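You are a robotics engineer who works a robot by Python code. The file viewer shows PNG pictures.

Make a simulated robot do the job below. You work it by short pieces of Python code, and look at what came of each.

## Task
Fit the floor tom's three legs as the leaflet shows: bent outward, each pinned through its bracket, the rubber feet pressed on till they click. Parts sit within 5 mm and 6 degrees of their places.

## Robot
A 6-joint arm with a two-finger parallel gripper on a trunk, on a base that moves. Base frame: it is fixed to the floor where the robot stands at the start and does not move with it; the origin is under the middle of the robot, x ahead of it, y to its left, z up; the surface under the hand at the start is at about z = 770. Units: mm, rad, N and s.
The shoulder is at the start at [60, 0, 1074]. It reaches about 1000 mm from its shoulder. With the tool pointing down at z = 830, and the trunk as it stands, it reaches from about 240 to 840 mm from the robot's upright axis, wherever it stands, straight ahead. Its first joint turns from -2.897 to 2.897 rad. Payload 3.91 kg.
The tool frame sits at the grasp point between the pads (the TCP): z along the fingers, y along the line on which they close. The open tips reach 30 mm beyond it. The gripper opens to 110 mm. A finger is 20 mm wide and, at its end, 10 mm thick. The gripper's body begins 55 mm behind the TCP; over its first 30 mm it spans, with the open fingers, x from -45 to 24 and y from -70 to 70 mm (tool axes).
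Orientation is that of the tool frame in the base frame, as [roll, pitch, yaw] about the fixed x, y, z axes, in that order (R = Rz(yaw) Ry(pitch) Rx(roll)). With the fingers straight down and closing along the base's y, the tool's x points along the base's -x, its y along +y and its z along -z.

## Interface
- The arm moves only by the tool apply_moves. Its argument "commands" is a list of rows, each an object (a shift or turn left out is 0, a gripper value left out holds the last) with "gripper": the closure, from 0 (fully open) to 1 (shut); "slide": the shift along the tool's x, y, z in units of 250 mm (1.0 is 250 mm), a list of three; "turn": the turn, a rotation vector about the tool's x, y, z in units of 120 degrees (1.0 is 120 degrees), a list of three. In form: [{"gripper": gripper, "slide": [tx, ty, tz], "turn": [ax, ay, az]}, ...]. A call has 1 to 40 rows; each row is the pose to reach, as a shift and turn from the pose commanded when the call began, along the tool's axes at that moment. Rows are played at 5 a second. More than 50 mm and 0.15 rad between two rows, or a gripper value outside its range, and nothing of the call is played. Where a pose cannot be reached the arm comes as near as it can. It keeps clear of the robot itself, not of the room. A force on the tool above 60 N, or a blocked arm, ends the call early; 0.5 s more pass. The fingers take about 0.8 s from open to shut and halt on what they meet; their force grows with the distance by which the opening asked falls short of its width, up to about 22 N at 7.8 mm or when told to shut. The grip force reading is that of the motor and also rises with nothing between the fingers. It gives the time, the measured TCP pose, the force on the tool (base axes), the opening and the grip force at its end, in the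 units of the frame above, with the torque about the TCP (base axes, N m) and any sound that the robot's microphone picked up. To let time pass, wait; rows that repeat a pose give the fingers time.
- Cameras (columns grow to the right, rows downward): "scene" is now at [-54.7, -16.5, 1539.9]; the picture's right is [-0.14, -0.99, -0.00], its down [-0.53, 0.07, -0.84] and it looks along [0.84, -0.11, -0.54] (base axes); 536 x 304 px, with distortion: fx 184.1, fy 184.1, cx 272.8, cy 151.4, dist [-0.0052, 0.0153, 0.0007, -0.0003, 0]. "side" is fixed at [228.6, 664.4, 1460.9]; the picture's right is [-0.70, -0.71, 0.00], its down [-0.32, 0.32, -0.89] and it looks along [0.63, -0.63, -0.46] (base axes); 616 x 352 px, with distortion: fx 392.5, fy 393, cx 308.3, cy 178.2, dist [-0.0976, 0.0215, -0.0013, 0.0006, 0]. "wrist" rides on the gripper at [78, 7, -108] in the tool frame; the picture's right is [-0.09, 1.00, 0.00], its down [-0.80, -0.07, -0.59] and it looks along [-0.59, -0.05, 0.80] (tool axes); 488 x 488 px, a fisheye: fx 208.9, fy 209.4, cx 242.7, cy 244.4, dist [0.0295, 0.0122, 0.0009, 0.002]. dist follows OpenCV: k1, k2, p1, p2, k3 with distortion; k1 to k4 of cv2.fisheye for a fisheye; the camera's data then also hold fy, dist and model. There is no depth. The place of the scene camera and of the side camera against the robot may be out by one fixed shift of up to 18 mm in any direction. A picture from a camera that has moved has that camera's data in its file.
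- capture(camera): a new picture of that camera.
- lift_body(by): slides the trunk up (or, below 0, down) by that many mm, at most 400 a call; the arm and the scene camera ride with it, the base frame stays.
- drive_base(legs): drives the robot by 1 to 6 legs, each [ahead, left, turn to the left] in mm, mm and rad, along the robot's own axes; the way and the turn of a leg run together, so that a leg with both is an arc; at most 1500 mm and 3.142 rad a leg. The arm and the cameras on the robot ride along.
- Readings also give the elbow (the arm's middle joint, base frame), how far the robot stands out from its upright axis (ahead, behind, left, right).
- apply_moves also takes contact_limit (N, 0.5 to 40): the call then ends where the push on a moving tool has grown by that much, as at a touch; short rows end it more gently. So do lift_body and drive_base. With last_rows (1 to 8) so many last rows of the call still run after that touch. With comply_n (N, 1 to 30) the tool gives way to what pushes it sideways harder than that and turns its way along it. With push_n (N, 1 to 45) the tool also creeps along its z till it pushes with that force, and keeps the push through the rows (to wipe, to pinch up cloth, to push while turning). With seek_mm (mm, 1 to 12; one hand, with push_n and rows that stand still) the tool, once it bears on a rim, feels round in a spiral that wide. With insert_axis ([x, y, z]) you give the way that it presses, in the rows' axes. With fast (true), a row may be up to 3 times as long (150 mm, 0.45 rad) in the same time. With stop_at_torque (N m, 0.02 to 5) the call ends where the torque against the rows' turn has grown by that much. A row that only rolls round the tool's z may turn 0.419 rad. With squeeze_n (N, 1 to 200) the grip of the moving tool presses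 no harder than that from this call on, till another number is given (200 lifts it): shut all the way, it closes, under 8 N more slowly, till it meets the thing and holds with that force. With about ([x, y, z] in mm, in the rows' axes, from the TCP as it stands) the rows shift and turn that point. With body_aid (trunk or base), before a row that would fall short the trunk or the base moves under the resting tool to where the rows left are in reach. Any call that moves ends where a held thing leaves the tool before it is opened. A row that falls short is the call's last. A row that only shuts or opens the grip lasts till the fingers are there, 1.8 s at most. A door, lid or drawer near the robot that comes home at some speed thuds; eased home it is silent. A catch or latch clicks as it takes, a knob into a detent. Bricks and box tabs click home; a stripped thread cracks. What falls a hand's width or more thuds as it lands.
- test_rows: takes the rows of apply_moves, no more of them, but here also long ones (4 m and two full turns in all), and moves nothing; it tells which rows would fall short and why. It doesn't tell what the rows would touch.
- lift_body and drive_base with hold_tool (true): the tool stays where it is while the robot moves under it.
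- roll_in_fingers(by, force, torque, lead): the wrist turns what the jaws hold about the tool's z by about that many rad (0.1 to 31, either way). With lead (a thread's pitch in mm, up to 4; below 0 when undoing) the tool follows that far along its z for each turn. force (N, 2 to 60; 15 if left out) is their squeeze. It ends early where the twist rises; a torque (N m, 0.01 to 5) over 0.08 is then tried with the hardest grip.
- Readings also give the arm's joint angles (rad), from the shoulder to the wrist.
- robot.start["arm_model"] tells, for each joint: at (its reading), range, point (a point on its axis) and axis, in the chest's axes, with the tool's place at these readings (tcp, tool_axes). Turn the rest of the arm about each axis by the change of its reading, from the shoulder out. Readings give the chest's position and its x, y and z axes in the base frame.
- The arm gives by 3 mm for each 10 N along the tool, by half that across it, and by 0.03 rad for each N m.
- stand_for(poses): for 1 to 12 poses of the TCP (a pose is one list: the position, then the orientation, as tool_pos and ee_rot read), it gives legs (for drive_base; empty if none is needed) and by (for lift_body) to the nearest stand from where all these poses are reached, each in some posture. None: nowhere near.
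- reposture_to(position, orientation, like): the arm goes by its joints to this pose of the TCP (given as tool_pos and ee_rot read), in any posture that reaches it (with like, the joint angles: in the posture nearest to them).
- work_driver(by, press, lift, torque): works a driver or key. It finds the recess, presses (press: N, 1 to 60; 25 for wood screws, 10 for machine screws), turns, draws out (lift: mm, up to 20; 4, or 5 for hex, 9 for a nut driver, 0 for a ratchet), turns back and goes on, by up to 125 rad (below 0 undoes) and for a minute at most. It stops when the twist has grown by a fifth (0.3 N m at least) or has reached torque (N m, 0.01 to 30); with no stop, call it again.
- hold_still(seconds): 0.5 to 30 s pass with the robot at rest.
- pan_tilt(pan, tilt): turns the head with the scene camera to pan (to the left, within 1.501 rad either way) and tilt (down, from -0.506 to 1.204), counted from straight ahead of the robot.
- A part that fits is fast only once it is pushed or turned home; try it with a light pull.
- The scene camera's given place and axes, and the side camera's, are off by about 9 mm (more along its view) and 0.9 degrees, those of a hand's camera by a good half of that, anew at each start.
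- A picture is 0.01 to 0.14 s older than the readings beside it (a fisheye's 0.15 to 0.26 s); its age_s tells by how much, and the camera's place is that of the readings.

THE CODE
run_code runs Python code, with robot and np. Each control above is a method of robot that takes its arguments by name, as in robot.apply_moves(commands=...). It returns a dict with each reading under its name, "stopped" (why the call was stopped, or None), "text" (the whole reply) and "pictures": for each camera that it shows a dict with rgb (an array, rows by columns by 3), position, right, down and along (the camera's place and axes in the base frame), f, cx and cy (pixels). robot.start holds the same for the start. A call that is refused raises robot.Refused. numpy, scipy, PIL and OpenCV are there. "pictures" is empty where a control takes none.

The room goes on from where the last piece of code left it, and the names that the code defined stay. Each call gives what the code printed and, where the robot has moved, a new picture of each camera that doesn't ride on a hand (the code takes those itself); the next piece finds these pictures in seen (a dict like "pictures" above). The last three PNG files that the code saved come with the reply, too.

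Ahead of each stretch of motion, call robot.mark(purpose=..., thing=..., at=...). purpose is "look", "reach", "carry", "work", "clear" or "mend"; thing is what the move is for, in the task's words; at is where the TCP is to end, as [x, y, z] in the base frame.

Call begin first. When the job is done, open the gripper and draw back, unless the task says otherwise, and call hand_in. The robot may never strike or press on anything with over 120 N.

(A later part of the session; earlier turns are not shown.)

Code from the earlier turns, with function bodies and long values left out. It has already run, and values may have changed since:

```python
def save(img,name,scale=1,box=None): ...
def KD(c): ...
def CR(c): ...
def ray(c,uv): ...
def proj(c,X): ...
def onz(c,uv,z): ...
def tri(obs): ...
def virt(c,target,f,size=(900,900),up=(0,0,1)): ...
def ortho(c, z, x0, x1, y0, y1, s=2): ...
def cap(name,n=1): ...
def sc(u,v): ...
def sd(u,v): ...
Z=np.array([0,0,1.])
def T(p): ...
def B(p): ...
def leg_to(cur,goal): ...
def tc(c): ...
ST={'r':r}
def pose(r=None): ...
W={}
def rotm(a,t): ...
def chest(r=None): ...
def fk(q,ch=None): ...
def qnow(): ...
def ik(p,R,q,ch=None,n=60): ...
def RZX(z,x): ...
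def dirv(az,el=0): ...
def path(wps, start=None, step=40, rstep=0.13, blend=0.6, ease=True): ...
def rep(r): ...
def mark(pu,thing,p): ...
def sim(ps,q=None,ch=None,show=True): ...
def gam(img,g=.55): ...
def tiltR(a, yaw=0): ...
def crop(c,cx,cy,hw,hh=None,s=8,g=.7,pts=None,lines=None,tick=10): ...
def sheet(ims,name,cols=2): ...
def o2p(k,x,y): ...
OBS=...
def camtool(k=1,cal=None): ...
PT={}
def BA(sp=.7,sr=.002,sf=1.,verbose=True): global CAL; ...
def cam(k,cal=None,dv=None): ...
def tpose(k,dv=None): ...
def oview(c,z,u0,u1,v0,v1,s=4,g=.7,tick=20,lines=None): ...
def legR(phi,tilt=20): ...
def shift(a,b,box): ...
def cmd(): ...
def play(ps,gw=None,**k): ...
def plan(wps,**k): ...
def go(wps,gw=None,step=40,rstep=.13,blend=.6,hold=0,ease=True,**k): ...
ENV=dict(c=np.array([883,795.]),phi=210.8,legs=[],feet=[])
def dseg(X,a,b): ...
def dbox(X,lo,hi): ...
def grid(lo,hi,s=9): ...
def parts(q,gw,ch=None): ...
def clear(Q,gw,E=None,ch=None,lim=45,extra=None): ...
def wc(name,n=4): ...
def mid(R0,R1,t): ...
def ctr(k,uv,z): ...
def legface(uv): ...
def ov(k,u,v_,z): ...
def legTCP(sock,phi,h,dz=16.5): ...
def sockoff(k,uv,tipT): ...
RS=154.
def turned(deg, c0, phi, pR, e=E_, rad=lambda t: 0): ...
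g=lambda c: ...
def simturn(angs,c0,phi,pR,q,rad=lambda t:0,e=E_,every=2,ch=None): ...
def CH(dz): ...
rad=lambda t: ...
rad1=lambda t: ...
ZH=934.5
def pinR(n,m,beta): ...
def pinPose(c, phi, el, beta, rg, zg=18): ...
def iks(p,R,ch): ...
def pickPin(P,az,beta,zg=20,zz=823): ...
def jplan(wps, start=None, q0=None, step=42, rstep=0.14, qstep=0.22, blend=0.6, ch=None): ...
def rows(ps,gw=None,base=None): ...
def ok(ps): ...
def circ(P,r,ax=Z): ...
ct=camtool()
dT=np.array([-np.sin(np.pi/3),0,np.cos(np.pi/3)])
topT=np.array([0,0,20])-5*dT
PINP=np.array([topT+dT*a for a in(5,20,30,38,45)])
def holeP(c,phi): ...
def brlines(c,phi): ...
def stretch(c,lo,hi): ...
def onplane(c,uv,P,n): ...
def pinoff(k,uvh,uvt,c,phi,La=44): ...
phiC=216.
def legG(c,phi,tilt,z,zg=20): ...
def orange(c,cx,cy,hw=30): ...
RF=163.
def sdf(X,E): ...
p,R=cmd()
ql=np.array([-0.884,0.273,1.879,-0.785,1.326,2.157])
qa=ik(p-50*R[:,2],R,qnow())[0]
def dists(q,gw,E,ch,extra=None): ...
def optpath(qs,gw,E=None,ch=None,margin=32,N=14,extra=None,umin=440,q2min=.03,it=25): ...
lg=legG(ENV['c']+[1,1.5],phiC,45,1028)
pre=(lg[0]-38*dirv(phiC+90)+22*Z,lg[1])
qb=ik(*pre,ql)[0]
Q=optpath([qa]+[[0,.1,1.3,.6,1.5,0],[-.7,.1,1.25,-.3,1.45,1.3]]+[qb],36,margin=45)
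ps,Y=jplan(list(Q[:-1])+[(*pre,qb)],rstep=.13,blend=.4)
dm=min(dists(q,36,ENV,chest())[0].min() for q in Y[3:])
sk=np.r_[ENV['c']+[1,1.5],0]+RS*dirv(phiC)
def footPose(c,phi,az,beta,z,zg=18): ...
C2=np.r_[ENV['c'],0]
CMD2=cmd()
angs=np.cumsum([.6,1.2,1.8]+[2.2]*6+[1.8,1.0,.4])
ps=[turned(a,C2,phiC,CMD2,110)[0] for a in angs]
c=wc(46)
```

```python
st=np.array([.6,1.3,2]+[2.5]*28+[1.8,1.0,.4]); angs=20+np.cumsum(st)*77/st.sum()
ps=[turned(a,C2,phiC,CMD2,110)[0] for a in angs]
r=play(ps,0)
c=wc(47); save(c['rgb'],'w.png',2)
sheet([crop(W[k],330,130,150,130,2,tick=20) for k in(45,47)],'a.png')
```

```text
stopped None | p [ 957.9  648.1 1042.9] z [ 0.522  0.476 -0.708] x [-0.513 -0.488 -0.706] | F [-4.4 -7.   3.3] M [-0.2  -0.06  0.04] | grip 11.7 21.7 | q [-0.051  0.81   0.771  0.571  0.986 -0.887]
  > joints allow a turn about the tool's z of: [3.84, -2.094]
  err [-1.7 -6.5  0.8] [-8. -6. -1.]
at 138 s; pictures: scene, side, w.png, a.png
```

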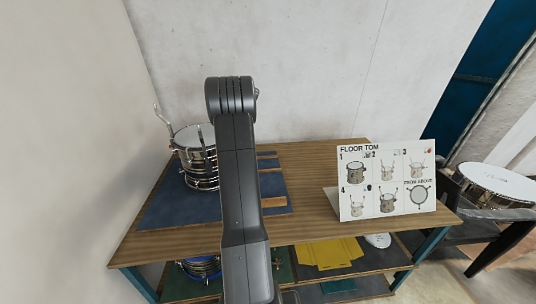

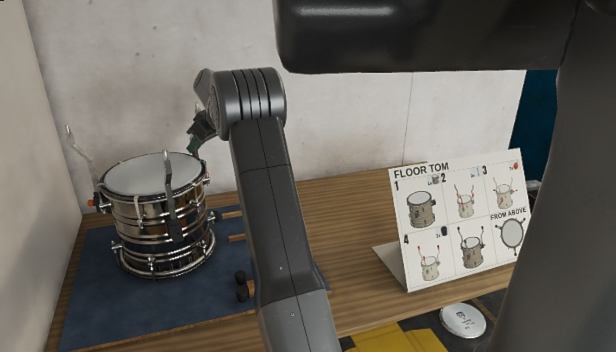

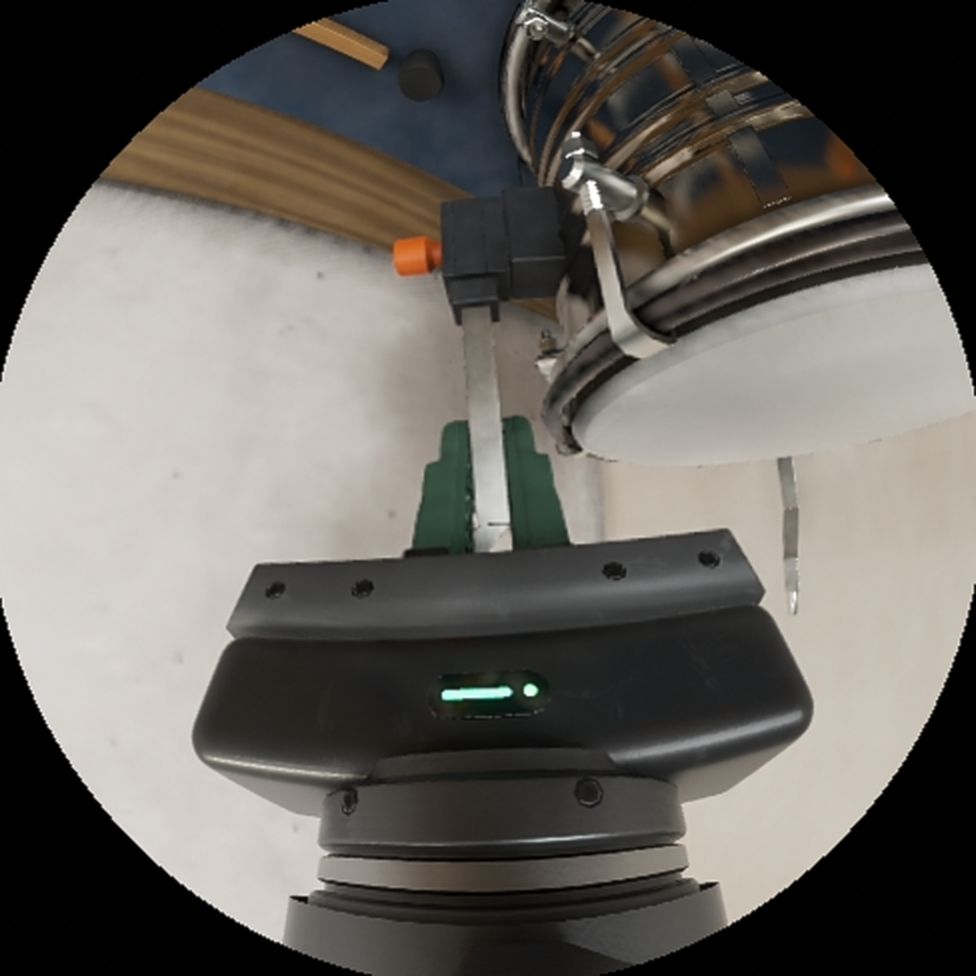

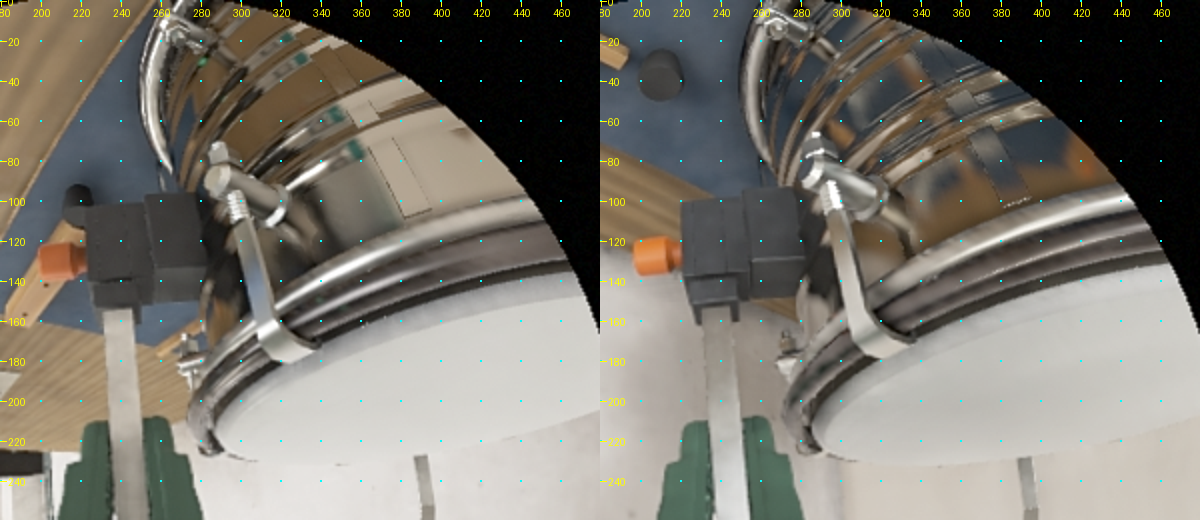

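```python
ENV.update(c=np.array([865,773.]),phi=192.)
p,R=cmd(); p=p-2*dirv(42)
mark('clear','floor tom',p-45*dirv(42)+25*Z); r=play([(p,R)],28)
c=wc(48,6)
pp,Rp=pickPin(PT['pin1'],240,60); qp=ik(pp,Rp,[.55,.8,1.7,1.2,1.2,.7])[0]; print(qp); clear(qp,34,lim=25)
pre=(pp-25*Rp[:,2]+35*Z,Rp); qa=ik(p-50*dirv(42)+20*Z+4*dirv(312),R,qnow())[0]; qb=ik(*pre,qp)[0]
Q=optpath([qa,(qa+qb)/2+[.1,0,0,0,0,0],qb],34,margin=40,N=10)
ps,Y=jplan(list(Q[:-1])+[(*pre,qb)],rstep=.13,blend=.4); clear(Y[2:],34); print(np.array([p for p,R in ps]).round()[::3].tolist())
dm=min(dists(q,34,ENV,chest())[0].min() for q in Y[3:]); print(dm)
assert ok(ps) and dm>12
mark('reach','pin',pp); r=play(ps,[28]*3+[34]*(len(ps)-3))
c=wc(49,8); save(c['rgb'],'w.png',2)
uh=proj(cam(49),holeP(ENV['c'],192))[0]
sheet([crop(W[49],245,225,40,40,8,pts=proj(cam(49),[PT[n] for n in('pin1','footF','footM')])),crop(W[49],*uh,40,40,8,.5,pts=[uh])],'a.png'); print(proj(cam(49),PT['pin1']))
```

```text
stopped None | p [ 959.8  651.1 1042.8] z [ 0.519  0.48  -0.707] x [-0.518 -0.482 -0.707] | F [ 1.6 -5.4  2.2] M [-0.09 -0.03 -0.01] | grip 26.7 0.0 | q [-0.051  0.813  0.766  0.574  0.991 -0.881]
  > joints allow a turn about the tool's z of: [3.84, -2.094]
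  err [ 1.7 -2.2  0.7] [-2. -1. -3.]
[0.463 0.741 1.799 1.297 1.116 0.679]
  clear: fing-pins 2@0, fing-pin1 8@0, body-pins 15@0, fing-footF 15@0
  clear: fing-lug 20@0, fing-drum 22@0, fing-pin1 32@22
[[948.0, 642.0, 1048.0], [891.0, 593.0, 1065.0], [847.0, 571.0, 1052.0], [806.0, 558.0, 1025.0], [766.0, 550.0, 995.0], [726.0, 544.0, 965.0], [687.0, 540.0, 936.0], [648.0, 536.0, 908.0], [613.0, 534.0, 884.0]]
25.868215847933058
26 rows: every row is in reach
stopped None | p [607.1 533.6 879.9] z [ 0.428  0.752 -0.501] x [0.249 0.435 0.865] | F [ 0.3 -0.1  0.2] M [ 0.   -0.01  0.  ] | grip 33.7 0.0 | q [0.506 0.613 1.798 1.206 1.183 0.805]
  > joints allow a turn about the tool's z of: [2.094, -3.665]
  err [-0.4 -0.5 -0.6] [-1.  1.  5.]
[[245.539 226.135]]
at 145 s; pictures: scene, side, w.png, a.png
```

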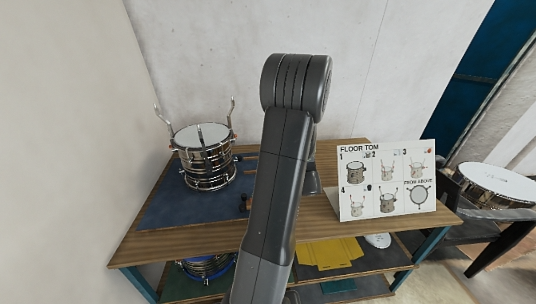

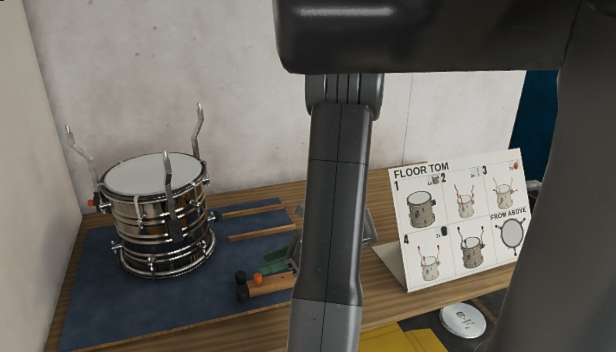

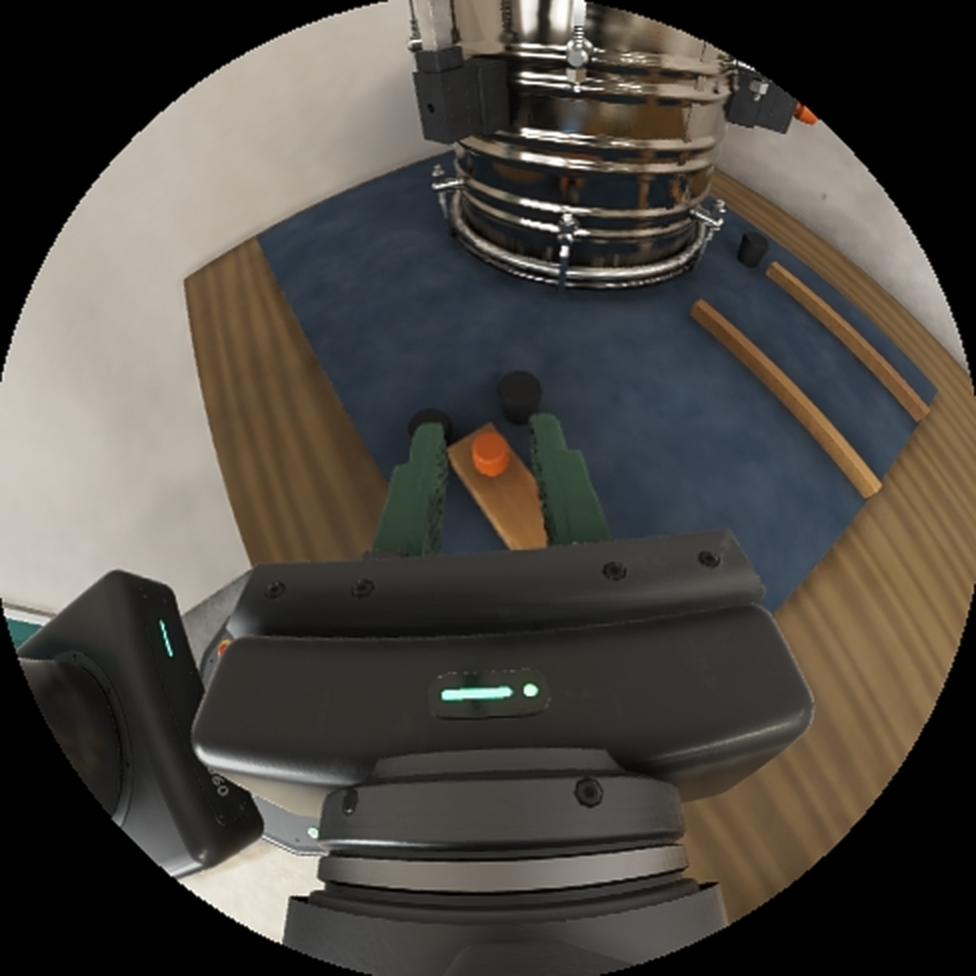

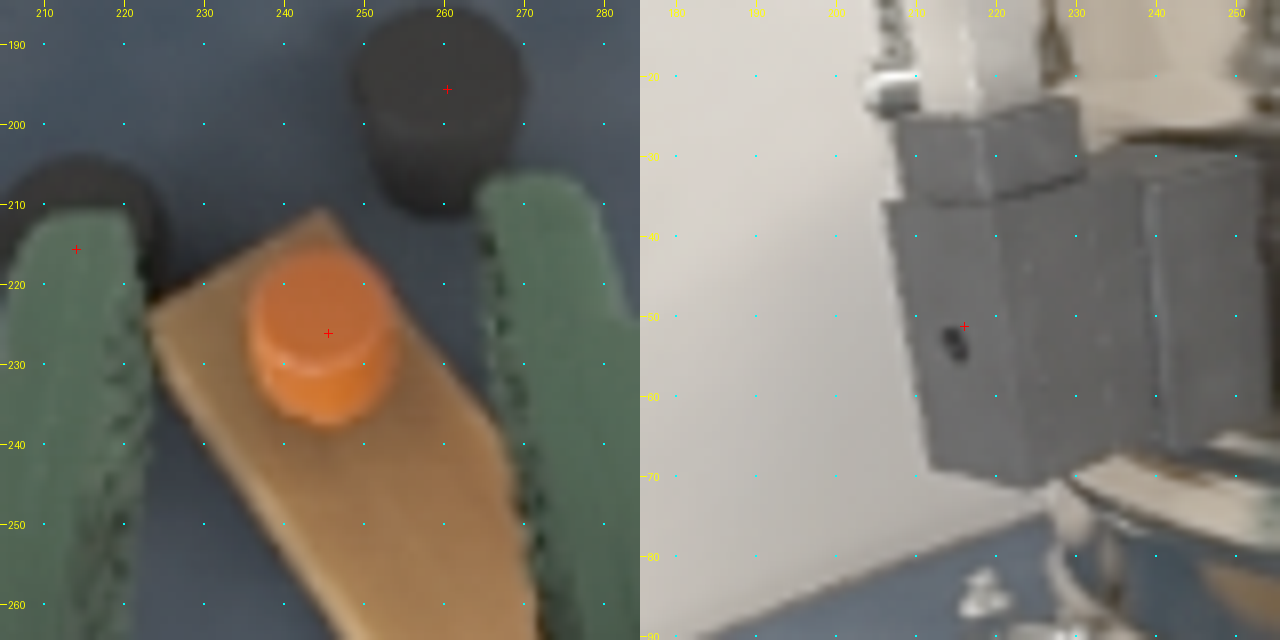

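```python
r=go([(pp-2.0*Rp[:,1]+3.2*dirv(60)+.5*Z,Rp)],34,step=22)
c=wc(50)
sheet([crop(W[50],245,225,30,30,9,lines=[proj(ct,circ(topT,8.7,dT))],tick=5)],'a.png')
```

```text
stopped None | p [620.7 558.2 833.6] z [ 0.428  0.752 -0.501] x [0.249 0.435 0.865] | F [0.  0.2 0.4] M [ 0.03 -0.02  0.  ] | grip 33.7 0.1 | q [0.449 0.738 1.801 1.304 1.108 0.682]
  > joints allow a turn about the tool's z of: [2.269, -3.665]
  err [2.5 1.5 0.1] [-1.  1.  5.]
at 146 s; pictures: scene, side, a.png
```

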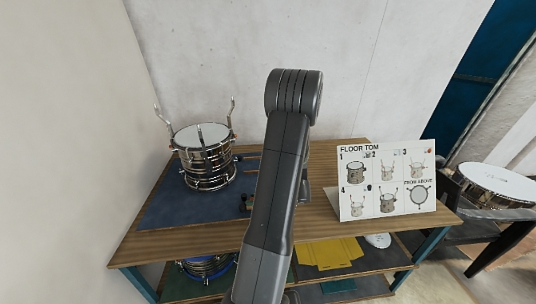

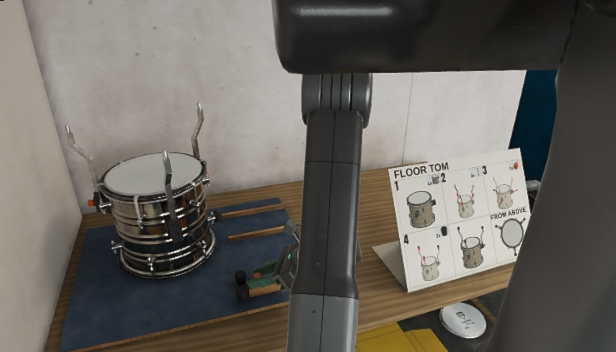

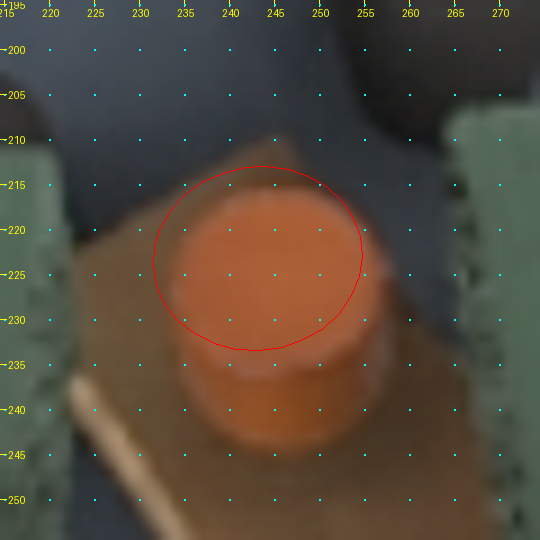

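```python
d=onz(cam(50),(245.4,225.7),828.3)-onz(cam(50),(243.3,223.6),828.3); print(d)
p1=cmd()[0]+d
r=play([(p1,Rp),(p1,Rp)],[34,0])
assert 15<r['grip_width']<20
phiA=192.; ZH=934.
fin=pinPose(ENV['c'],phiA,150,60,RF+17,20); ins=pinPose(ENV['c'],phiA,150,60,RF+17+44,20)
mark('carry','pin',fin[0])
r=go([(p1+40*Z,Rp)],0,step=14)
c=wc(51,6); ENV['pins']=[]
ps,Y=jplan([(*ins,[.0,.55,1.7,1.04,1.4,-1.08])],rstep=.135); clear(Y,17,extra=(PINP,3)); print(Y[-1],np.array([p for p,R in ps]).round()[::3].tolist())
dm=min(dists(q,17,ENV,chest(),(PINP,3))[0].min() for q in Y); print(dm)
assert ok(ps+path([fin],start=ins)) and dm>11
r=play(ps,0)
c=wc(52,10)
sheet([crop(W[51],245,235,30,30,10,tick=5),crop(stretch(W[52],0,110),245,248,25,25,14,1,pts=proj(cam(52),[holeP(ENV['c'],phiA)]),tick=5)],'a.png')
```

```text
[ 0.309 -2.384  0.   ]
stopped None | p [619.1 554.8 833.8] z [ 0.43   0.751 -0.501] x [0.249 0.435 0.865] | F [0.1 0.4 2. ] M [ 0.07 -0.   -0.01] | grip 16.7 21.9 | q [0.456 0.738 1.799 1.297 1.115 0.684]
  > joints allow a turn about the tool's z of: [2.269, -3.665]
  err [0.6 0.5 0.3] [-1.  1.  3.]
stopped None | p [619.  554.3 875.8] z [ 0.427  0.752 -0.502] x [0.25  0.435 0.865] | F [ 0.9 -0.  -0.2] M [ 0.02 -0.    0.  ] | grip 16.7 22.2 | q [0.449 0.627 1.796 1.25  1.143 0.806]
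  > joints allow a turn about the tool's z of: [2.094, -3.665]
  err [0.5 0.  2.3] [-1.  3.  6.]
  clear: held-pins 15@0, held-brA 19@15, held-legA 28@15, held-footM 29@3, held-footF 34@0, held-table 40@0, fing-pins 44@0, fing-footF 44@1
[ 0.073  0.485  1.777  1.384  1.068 -0.856] [[620.0, 558.0, 875.0], [629.0, 586.0, 888.0], [636.0, 618.0, 902.0], [640.0, 651.0, 916.0], [641.0, 685.0, 931.0], [639.0, 710.0, 943.0]]
15.295457509419066
19 rows: every row is in reach
stopped None | p [636.1 710.2 941.8] z [ 0.331  0.839 -0.432] x [-0.937  0.241 -0.251] | F [-0.1 -0.4  0.4] M [0.   0.   0.04] | grip 16.7 22.4 | q [ 0.075  0.482  1.782  1.382  1.07  -0.86 ]
  > joints allow a turn about the tool's z of: [3.84, -2.094]
  err [-3.1  0.6 -0.9] [ 0. -1.  3.]
at 152 s; pictures: scene, side, a.png
```

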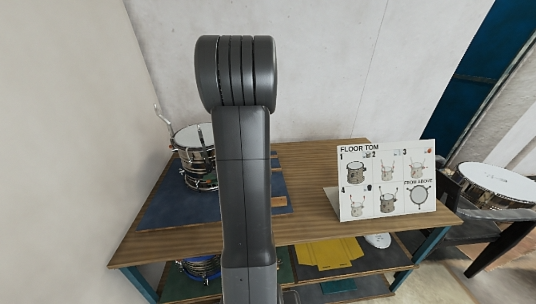

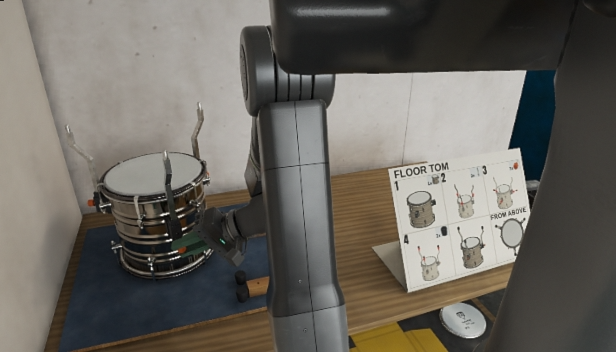

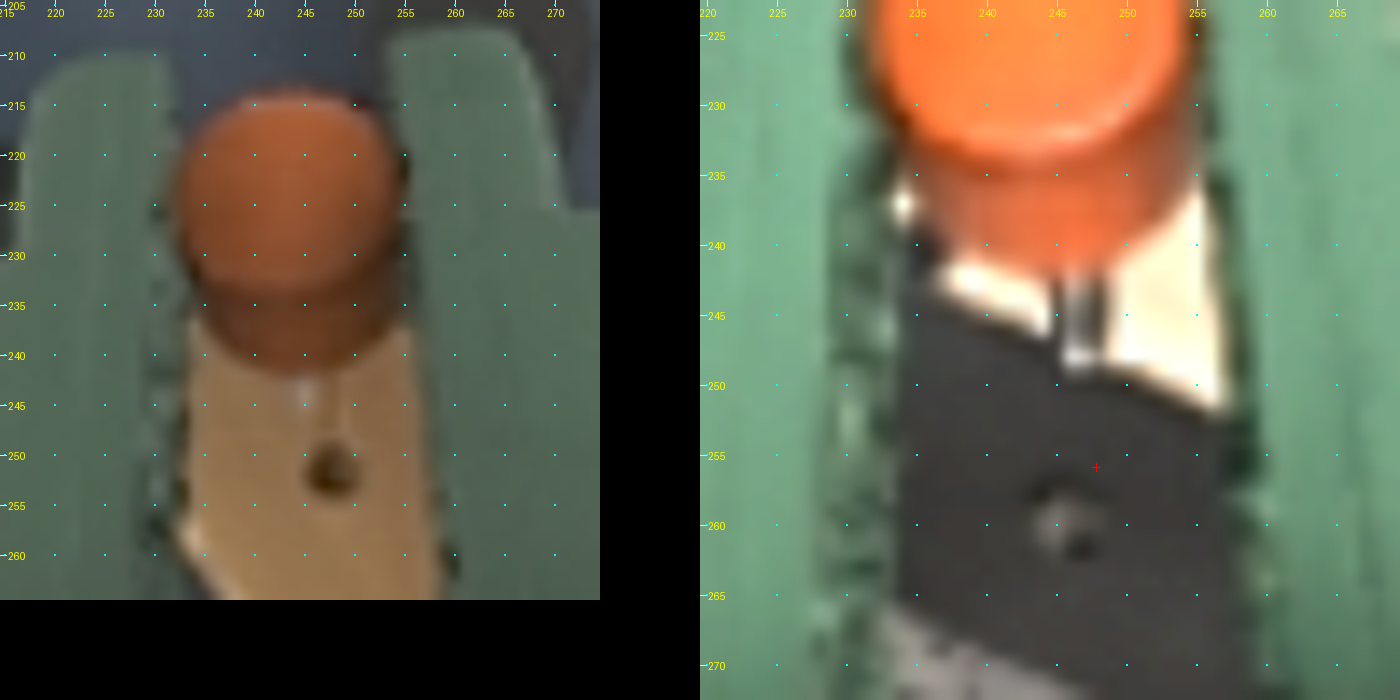

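```python
H,e=tri([(cam(49),(214.8,53.5)),(cam(52),(245.6,259.5))]); print(H,e,holeP(ENV['c'],phiA),onz(cam(49),(214.8,53.5),934))
n=-dirv(phiA); dd=np.clip((H-holeP(ENV['c'],phiA))@n,-4,4); print(dd)
cA=ENV['c']+.6*dd*n[:2]
d,gap,n=pinoff(52,(245.6,259.5),(246.4,246.1),cA,phiA)
r=go([(cmd()[0]+d+n*(gap-6),cmd()[1])],0,step=12)
c=wc(53,10)
sheet([crop(stretch(W[53],0,110),245,248,25,25,14,1,tick=5)],'a.png')
```

```text
[699.731 731.039 934.92 ] [0.22170387232152752, 0.22170387232168667] [705.562 739.11  934.   ] [700.794 733.284 934.   ]
-4.0
hole [704.3 733.5 934.1] gap 22.2 tan 5.85 z 0.72 axis [0.978 0.21  0.001] [ 0.978  0.208 -0.   ]
stopped None | p [651.8 706.8 942.8] z [ 0.323  0.84  -0.436] x [-0.941  0.235 -0.244] | F [-6.7  0.5 -1.1] M [-0.03  0.09  0.19] | grip 16.7 21.8 | q [ 0.077  0.51   1.731  1.361  1.084 -0.829]
  > joints allow a turn about the tool's z of: [3.84, -2.094]
  err [-4.4 -0.5 -0.6] [-1.  6.  9.]
at 153 s; pictures: scene, side, a.png
```

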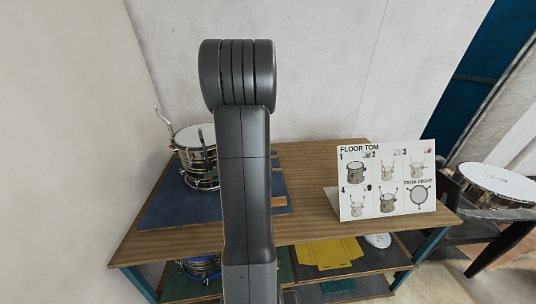

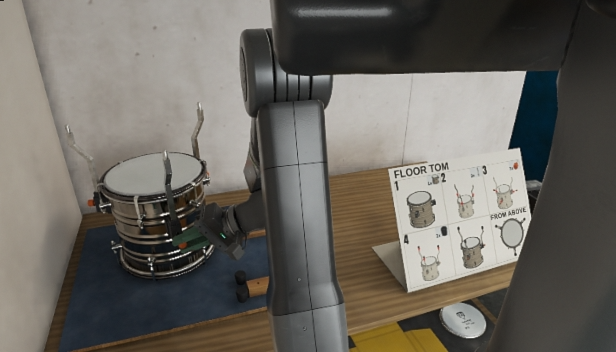

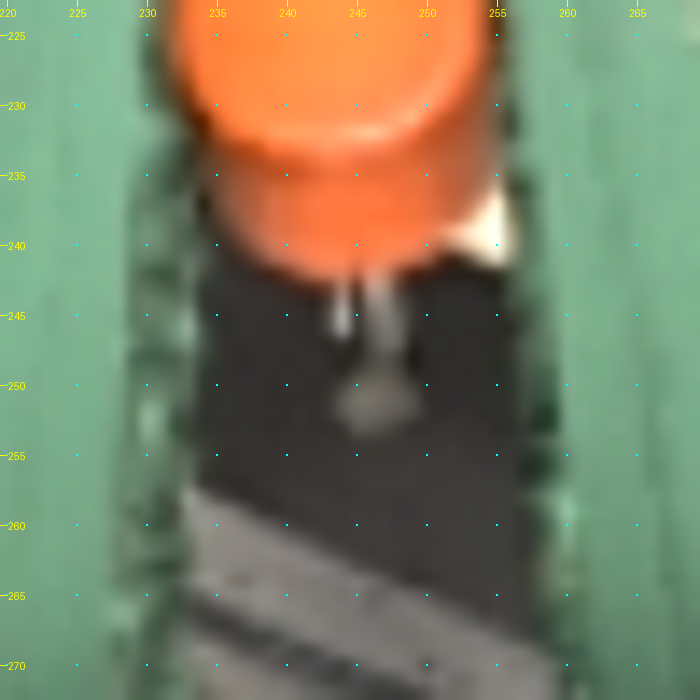

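```python
tp,tR=tpose(53); tip=tp+tR@(topT+45*dT)
d=onplane(cam(53),(246.3,250.5),tip,n)-onplane(cam(53),(246.4,245.8),tip,n); print(d,np.linalg.norm(d))
p,R=cmd(); Rz=rotm(Z,np.radians(1)); tv=R@(topT+45*dT); p=p+tv-Rz@tv; R=Rz@R; phiA=193.; n=-dirv(phiA)
r=play([(p-3*n+.2*d,R),(p-3.5*n+d,R)],0)
c=wc(54,10)
sheet([crop(stretch(W[k],0,110),245,248,20,20,14,1,tick=5) for k in(53,54)],'a.png')
```

```text
[ 0.896 -4.217  2.031] 4.765918892619406
stopped None | p [654.1 702.4 945.3] z [ 0.315  0.844 -0.434] x [-0.942  0.221 -0.253] | F [-1.2  1.5 -0.9] M [0.04 0.01 0.13] | grip 16.7 22.5 | q [ 0.089  0.51   1.723  1.347  1.103 -0.833]
  > joints allow a turn about the tool's z of: [3.84, -2.094]
  err [-0.1  0.9 -0.1] [-2. -3.  6.]
at 154 s; pictures: scene, side, a.png
```

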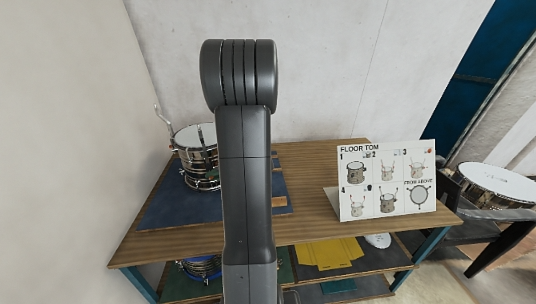

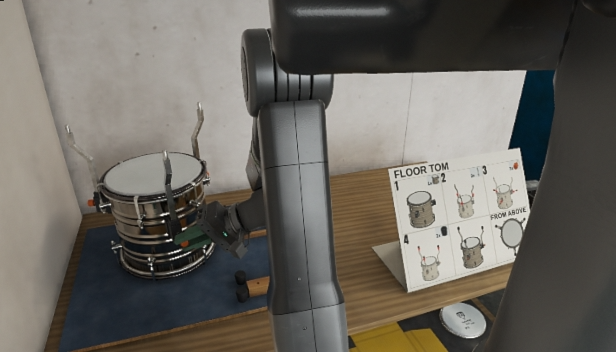

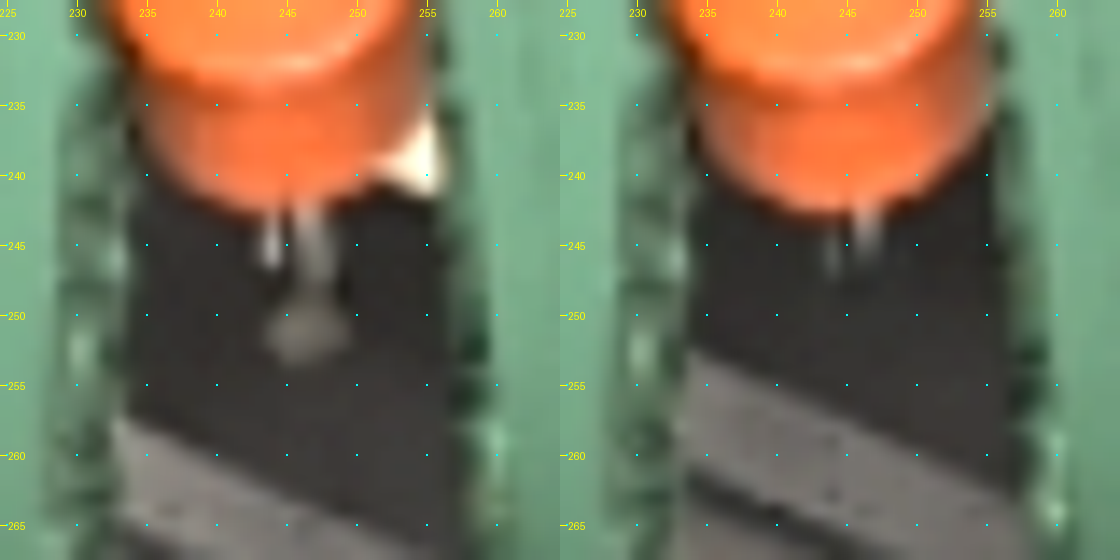

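```python
p1,R=cmd(); mark('work','pin',p1+24*n); S54=tc(cap('side',4))
ps=[(p1+n*a,R) for a in np.linspace(2,30,11)]
r=play(ps,0,contact_limit=9); adv=(fk(qnow(),CH(-128))[0]-fk(W[54]['q'],CH(-128))[0])@n; print('advance',(pose()[0]-W[54]['tp'])@n,adv)
c=wc(55,6); S55=tc(cap('side',4)); print(shift(g(S54),g(S55),(95,150,160,275)))
sheet([crop(stretch(W[k],0,120),245,240,35,35,10,1,tick=5) for k in(43,55)],'a.png')
```

```text
stopped stopped in row 11: the force on the tool changed by as much as was asked; the commanded pose now lies on the row's line, as far along as the tool got | p [678.8 708.5 943.2] z [ 0.307  0.847 -0.435] x [-0.945  0.216 -0.246] | F [-3.   2.  -2.2] M [-0.01  0.04  0.05] | grip 16.5 21.8 | q [ 0.066  0.55   1.653  1.339  1.096 -0.789]
  > joints allow a turn about the tool's z of: [3.665, -2.094]
  > stopped in row 11: the force on the tool changed by as much as was asked; the commanded pose now lies on the row's line, as far along as the tool got
  err [-4.6  0.3 -2.2] [-1.  4. 12.]
advance 25.41361260837083 25.80806569390861
(array([ 0.094, -0.047], dtype=float32), 0.996)
at 157 s; pictures: scene, side, a.png
```

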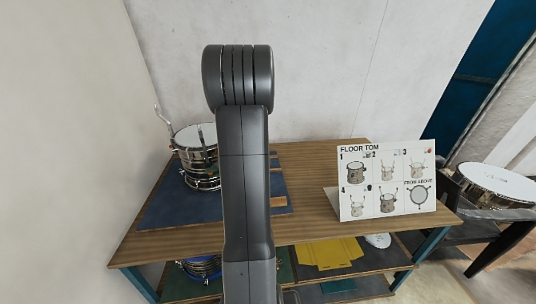

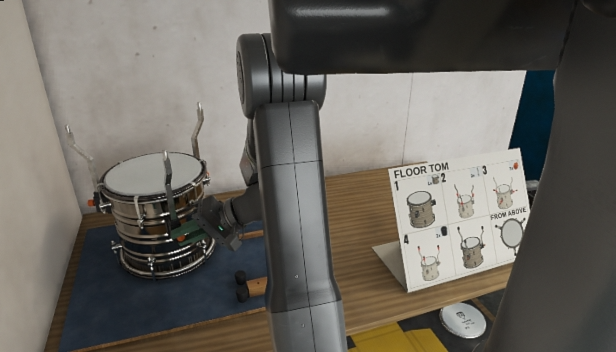

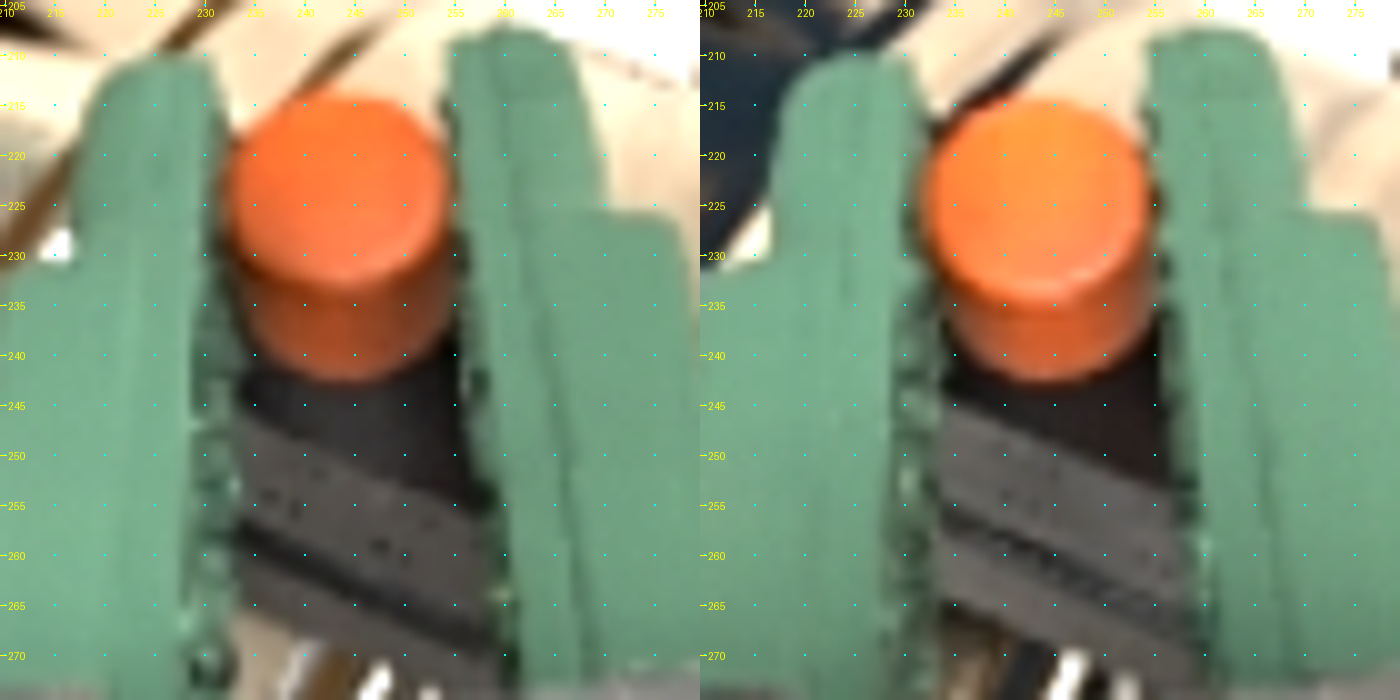

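```python
ST['cmd']=(p1+n*26,R); ENV.update(c=np.array([862.5,769.]),phi=193.3,inpins='ABC')
p,R=cmd()
Rf=RZX(-Z,dirv(115)); pf=np.r_[PT['footF'][:2],818]
qa=ik(p-50*R[:,2],R,qnow())[0]; pre=(pf+55*Z,Rf); qb=ik(*pre,[0,.8,1.5,0,1,1])[0]; print(qa,qb); clear(ik(pf,Rf,qb)[0],44,lim=25)
Q=optpath([qa,qb],40,margin=35,N=8)
ps,Y=jplan(list(Q[:-1])+[(*pre,qb)],rstep=.13,blend=.4); clear(Y[2:],40); print(np.array([p for p,R in ps]).round()[::3].tolist())
dm=min(dists(q,40,ENV,chest())[0].min() for q in Y[3:]); print(dm)
assert ok(ps) and dm>15
mark('clear','pin',p-50*R[:,2]); r=play([cmd()],38)
mark('reach','rubber foot',pf); r=play(ps,[38]*3+[44]*(len(ps)-3))
c=wc(56,8); save(c['rgb'],'w.png',2)
sheet([crop(W[56],245,190,45,45,8,.5,pts=proj(cam(56),[PT[n] for n in('blkFL','footF','footM')]))],'a.png'); print(proj(cam(56),PT['footF']))
```

```text
[ 0.171  0.488  1.666  1.276  1.184 -0.764] [-0.244  0.476  1.801  0.001  0.864  1.373]
  clear: fing-table 6@0, fing-footF 9@0, fing-pins 16@0, fing-footM 16@0
  clear: fing-footF 35@12, fing-headA 36@1, fing-pins 39@12, fing-footM 40@12, fing-brA 41@0, fing-legA 45@0
[[675.0, 693.0, 953.0], [650.0, 655.0, 952.0], [636.0, 642.0, 929.0], [624.0, 628.0, 906.0], [613.0, 615.0, 882.0]]
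33.81181829040572
15 rows: every row is in reach
stopped None | p [678.5 708.  943.2] z [ 0.312  0.844 -0.437] x [-0.944  0.22  -0.247] | F [ 0.7 -0.5  0. ] M [0.01 0.   0.02] | grip 37.6 0.1 | q [ 0.066  0.548  1.656  1.339  1.093 -0.791]
  > mean force: [-0.06, 0.1, -0.71]
  > joints allow a turn about the tool's z of: [3.665, -2.094]
  err [-1.   0.6 -2.2] [-4.  4.  6.]
stopped None | p [610.2 609.4 872.8] z [-0.003 -0.002 -1.   ] x [-0.423  0.906 -0.001] | F [ 0.5  0.2 -0.4] M [0.   0.01 0.  ] | grip 43.5 0.0 | q [-0.248  0.476  1.803 -0.002  0.864  1.379]
  > joints allow a turn about the tool's z of: [1.571, -4.363]
  err [ 0.5 -0.7 -0.2] [-2.  3.  1.]
[[242.892 200.381]]
at 161 s; pictures: scene, side, w.png, a.png
```

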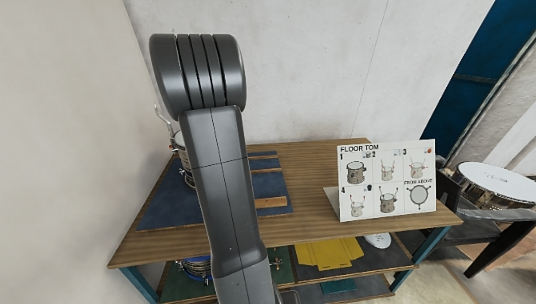

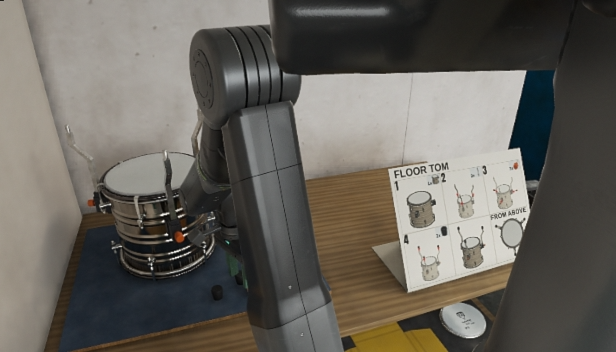

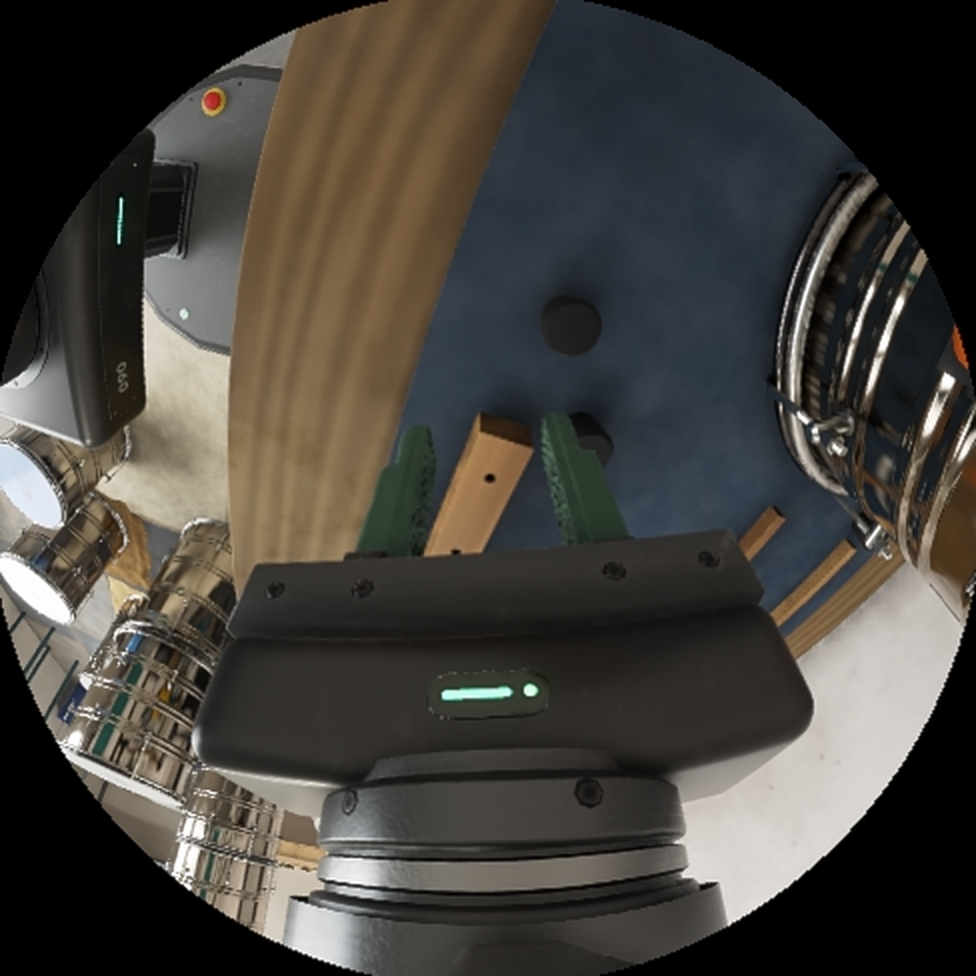

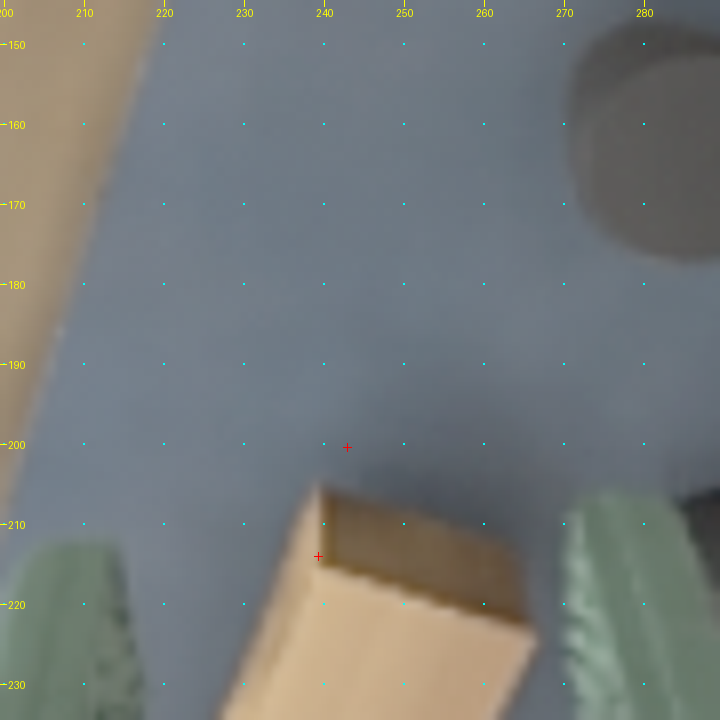

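```python
S56=tc(cap('side',6))
X=onz(cam(56),(286.5,164),807.8); print(X)
sheet([crop(W[56],286,165,30,30,10,.5,lines=[proj(cam(56),circ(X,12)),proj(cam(56),circ(X-26*Z,10.5))],tick=5),crop(W[56],290,220,30,30,10,.5,pts=proj(cam(56),[PT['footM']]),tick=5),crop(S55,170,230,100,90,3),crop(S56,170,230,100,90,3)],'a.png')
print(shift(g(S55),g(S56),(95,150,160,275)))
```

```text
[633.569 657.435 807.8  ]
(array([ 0.009, -0.002], dtype=float32), 0.998)
at 161 s; pictures: a.png
```

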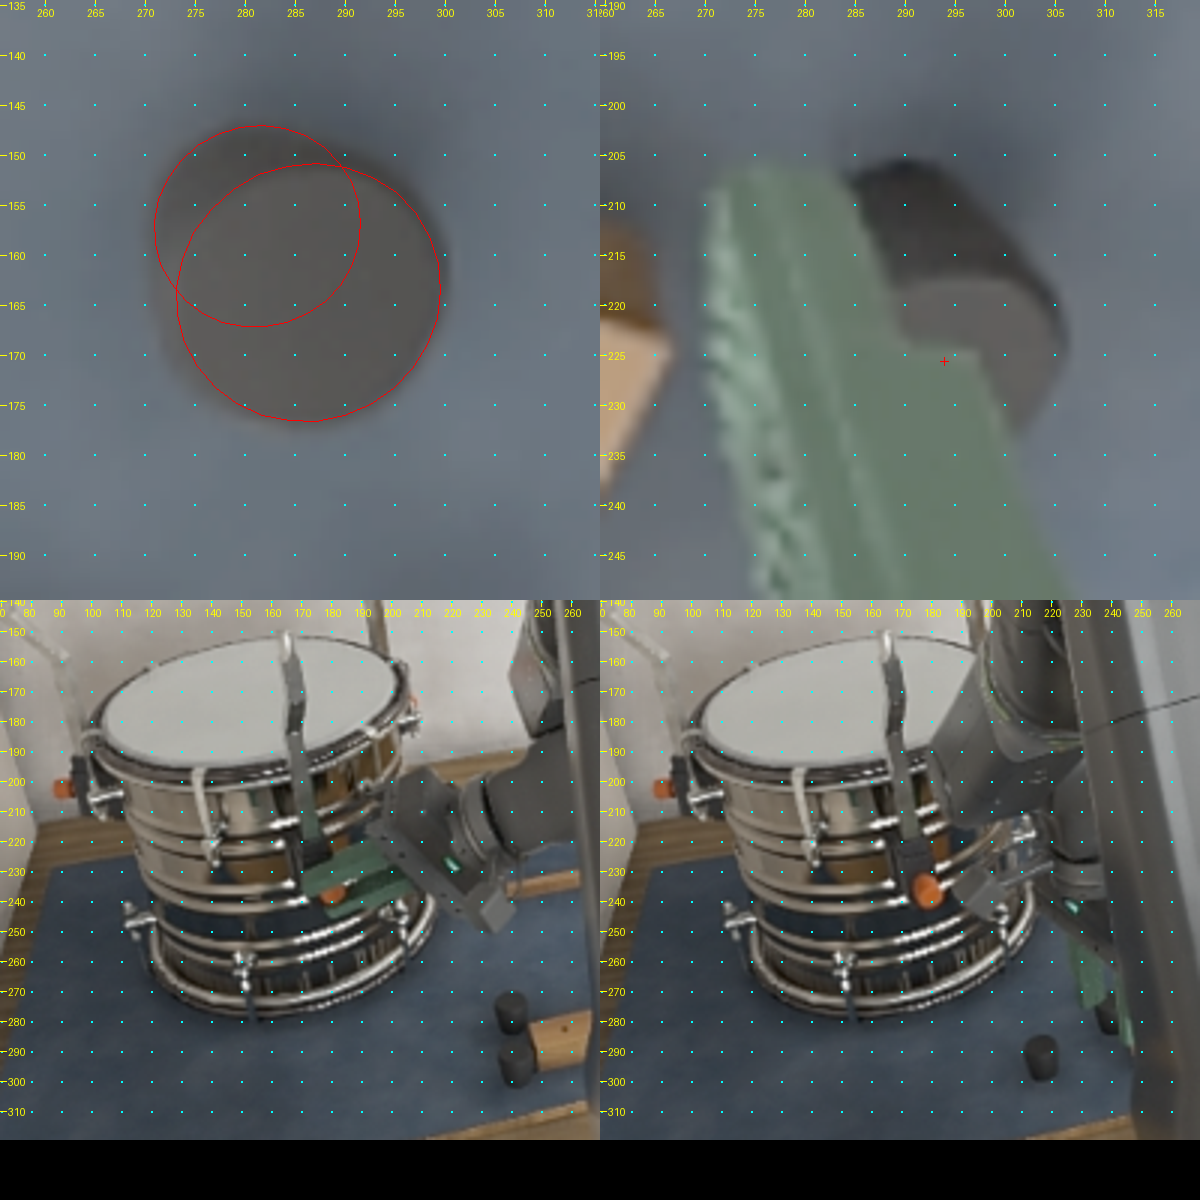

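```python
PT['footF']=X; OBS.pop('footF')
pf=np.r_[X[:2],818]
ps=plan([(pf+[-2,-4,42],Rf),(pf,Rf)],step=24); o=sim(ps,show=False); clear(o,44)
dm=min(dists(q[:6],44,ENV,chest())[0][:6].min() for q in o); print(dm); assert dm>18
mark('reach','rubber foot',pf); r=play(ps,44)
c=wc(57,6); ftT=np.array([0,0,10.2])
sheet([crop(W[57],245,225,30,30,10,.5,lines=[proj(ct,circ(ftT,12)),proj(ct,circ(ftT+26*Z,10.5))],tick=5)],'a.png'); print(proj(ct,ftT))
```

```text
clear: fing-table 6@5, fing-footF 8@4, body-headA 12@4, body-brA 23@5, fore-legA 30@2, body-legA 34@3, wrist-headA 35@5, fing-pins 36@1, fing-footM 38@0, wrist-legA 40@3, flange-headA 41@5
8.883438434185251
Traceback (most recent call last):
  File "code85", line 5, in <module>
    dm=min(dists(q[:6],44,ENV,chest())[0][:6].min() for q in o); print(dm); assert dm>18
                                                                                   ^^^^^
AssertionError
at 161 s; pictures: none, as the robot has not moved
```

```python
res=[]
for a in(95,105,115):
  for lean in(0,15,25):
    for la in(200,235):
      R=rotm(np.cross(Z,dirv(la)),np.radians(lean))@RZX(-Z,dirv(a)) if lean else RZX(-Z,dirv(a))
      if lean: continue
      q,e=ik(pf,R,qnow()); res.append((a,dists(q,44,ENV,chest())[0].round()))
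print(res[::2])
for a in(170,185,200,215):
  for t in(0,-15):
    R=tiltR(t,a-180); p_=np.r_[X[:2],803]-15*R[:,2]; q,e=ik(p_,R,qnow()); print(a,t,q.round(2),dists(q,44,ENV,chest())[0].round())
for t in(15,25,35):
  for a in(95,105):
    R=tiltR(t,a-180); p_=np.r_[X[:2],803]-15*R[:,2]; q,e=ik(p_,R,qnow()); print(a,t,q.round(2),dists(q,44,ENV,chest())[0].round())
```

```text
[(95, array([156.,  48.,  35.,  41.,  29.,  21.,   3.])), (105, array([156.,  48.,  35.,  41.,  21.,  34.,   3.])), (115, array([156.,  48.,  35.,  41.,  13.,  45.,   3.]))]
170 0 [-0.34  0.64  1.76  0.    0.75  0.51] [156.  48.  35.  41.   8.  99.   3.]
170 -15 [-0.4   0.58  1.98 -0.38  0.38  0.91] [198. 112.  58.  60.  21. 118.   2.]
185 0 [-0.34  0.64  1.76  0.    0.75  0.25] [156.  48.  35.  41.  10. 109.   3.]
185 -15 [-0.37  0.58  1.96 -0.2   0.36  0.46] [198. 108.  65.  65.  34. 118.   2.]
200 0 [-0.34  0.64  1.75  0.    0.75 -0.02] [156.  48.  35.  41.  21. 117.   3.]
200 -15 [-0.34  0.57  1.92  0.01  0.39 -0.03] [194.  96.  70.  70.  49. 116.   2.]
215 0 [-0.34  0.64  1.75  0.    0.75 -0.28] [156.  48.  35.  41.  30. 119.   3.]
215 -15 [-0.29  0.57  1.88  0.19  0.45 -0.48] [188.  80.  73.  72.  54. 106.   2.]
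95 15 [-0.2   0.64  1.7   0.37  0.8   1.42] [153.  44.  67.  67.  43.  28.   2.]
105 15 [-0.2   0.65  1.68  0.35  0.86  1.27] [146.  39.  63.  64.  43.  37.   2.]
95 25 [-0.1   0.67  1.67  0.58  0.89  1.19] [150.  66.  90.  69.  33.  42.   2.]
105 25 [-0.1   0.69  1.63  0.53  0.97  1.07] [139.  52.  84.  68.  32.  45.   2.]
95 35 [-0.    0.71  1.64  0.75  1.    1.  ] [150.  79.  83.  60.  24.  62.   2.]
105 35 [-0.02  0.74  1.58  0.68  1.1   0.92] [136.  62.  83.  57.  22.  61.   2.]
at 161 s; pictures: none, as the robot has not moved
```

```python
Rf=RZX(-Z,dirv(102))
ps=plan([(pf+[-3,-6,42],Rf),(pf,Rf)],step=24,rstep=.09); o=sim(ps,show=False); clear(o,44)
dm=min(dists(q[:6],44,ENV,chest())[0][:6].min() for q in o); print(dm); assert dm>16
mark('reach','rubber foot',pf); r=play(ps,44)
c=wc(57,6); ftT=np.array([0,0,10.2])
sheet([crop(W[57],245,225,30,30,10,.5,lines=[proj(ct,circ(ftT,12)),proj(ct,circ(ftT+26*Z,10.5))],tick=5)],'a.png'); print(proj(ct,ftT))
```

```text
clear: fing-table 6@5, fing-footF 8@4, body-headA 26@4, body-brA 26@5, cam-headA 30@5, fore-legA 31@2, wrist-headA 35@5, fing-pins 36@1, fing-footM 36@1, body-legA 39@3, wrist-legA 41@3, flange-headA 41@5
22.963107223333033
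stopped None | p [632.8 655.8 819.1] z [ 0.002 -0.004 -1.   ] x [-0.215  0.977 -0.004] | F [-0.1 -0.4 -0.1] M [-0.02 -0.01 -0.01] | grip 43.5 0.0 | q [-0.342  0.634  1.759 -0.003  0.747  1.695]
  > joints allow a turn about the tool's z of: [1.222, -4.712]
  err [-0.8 -1.6  1.1] [-4. -2.  7.]
[[243.79  233.213]]
at 163 s; pictures: scene, side, a.png
```

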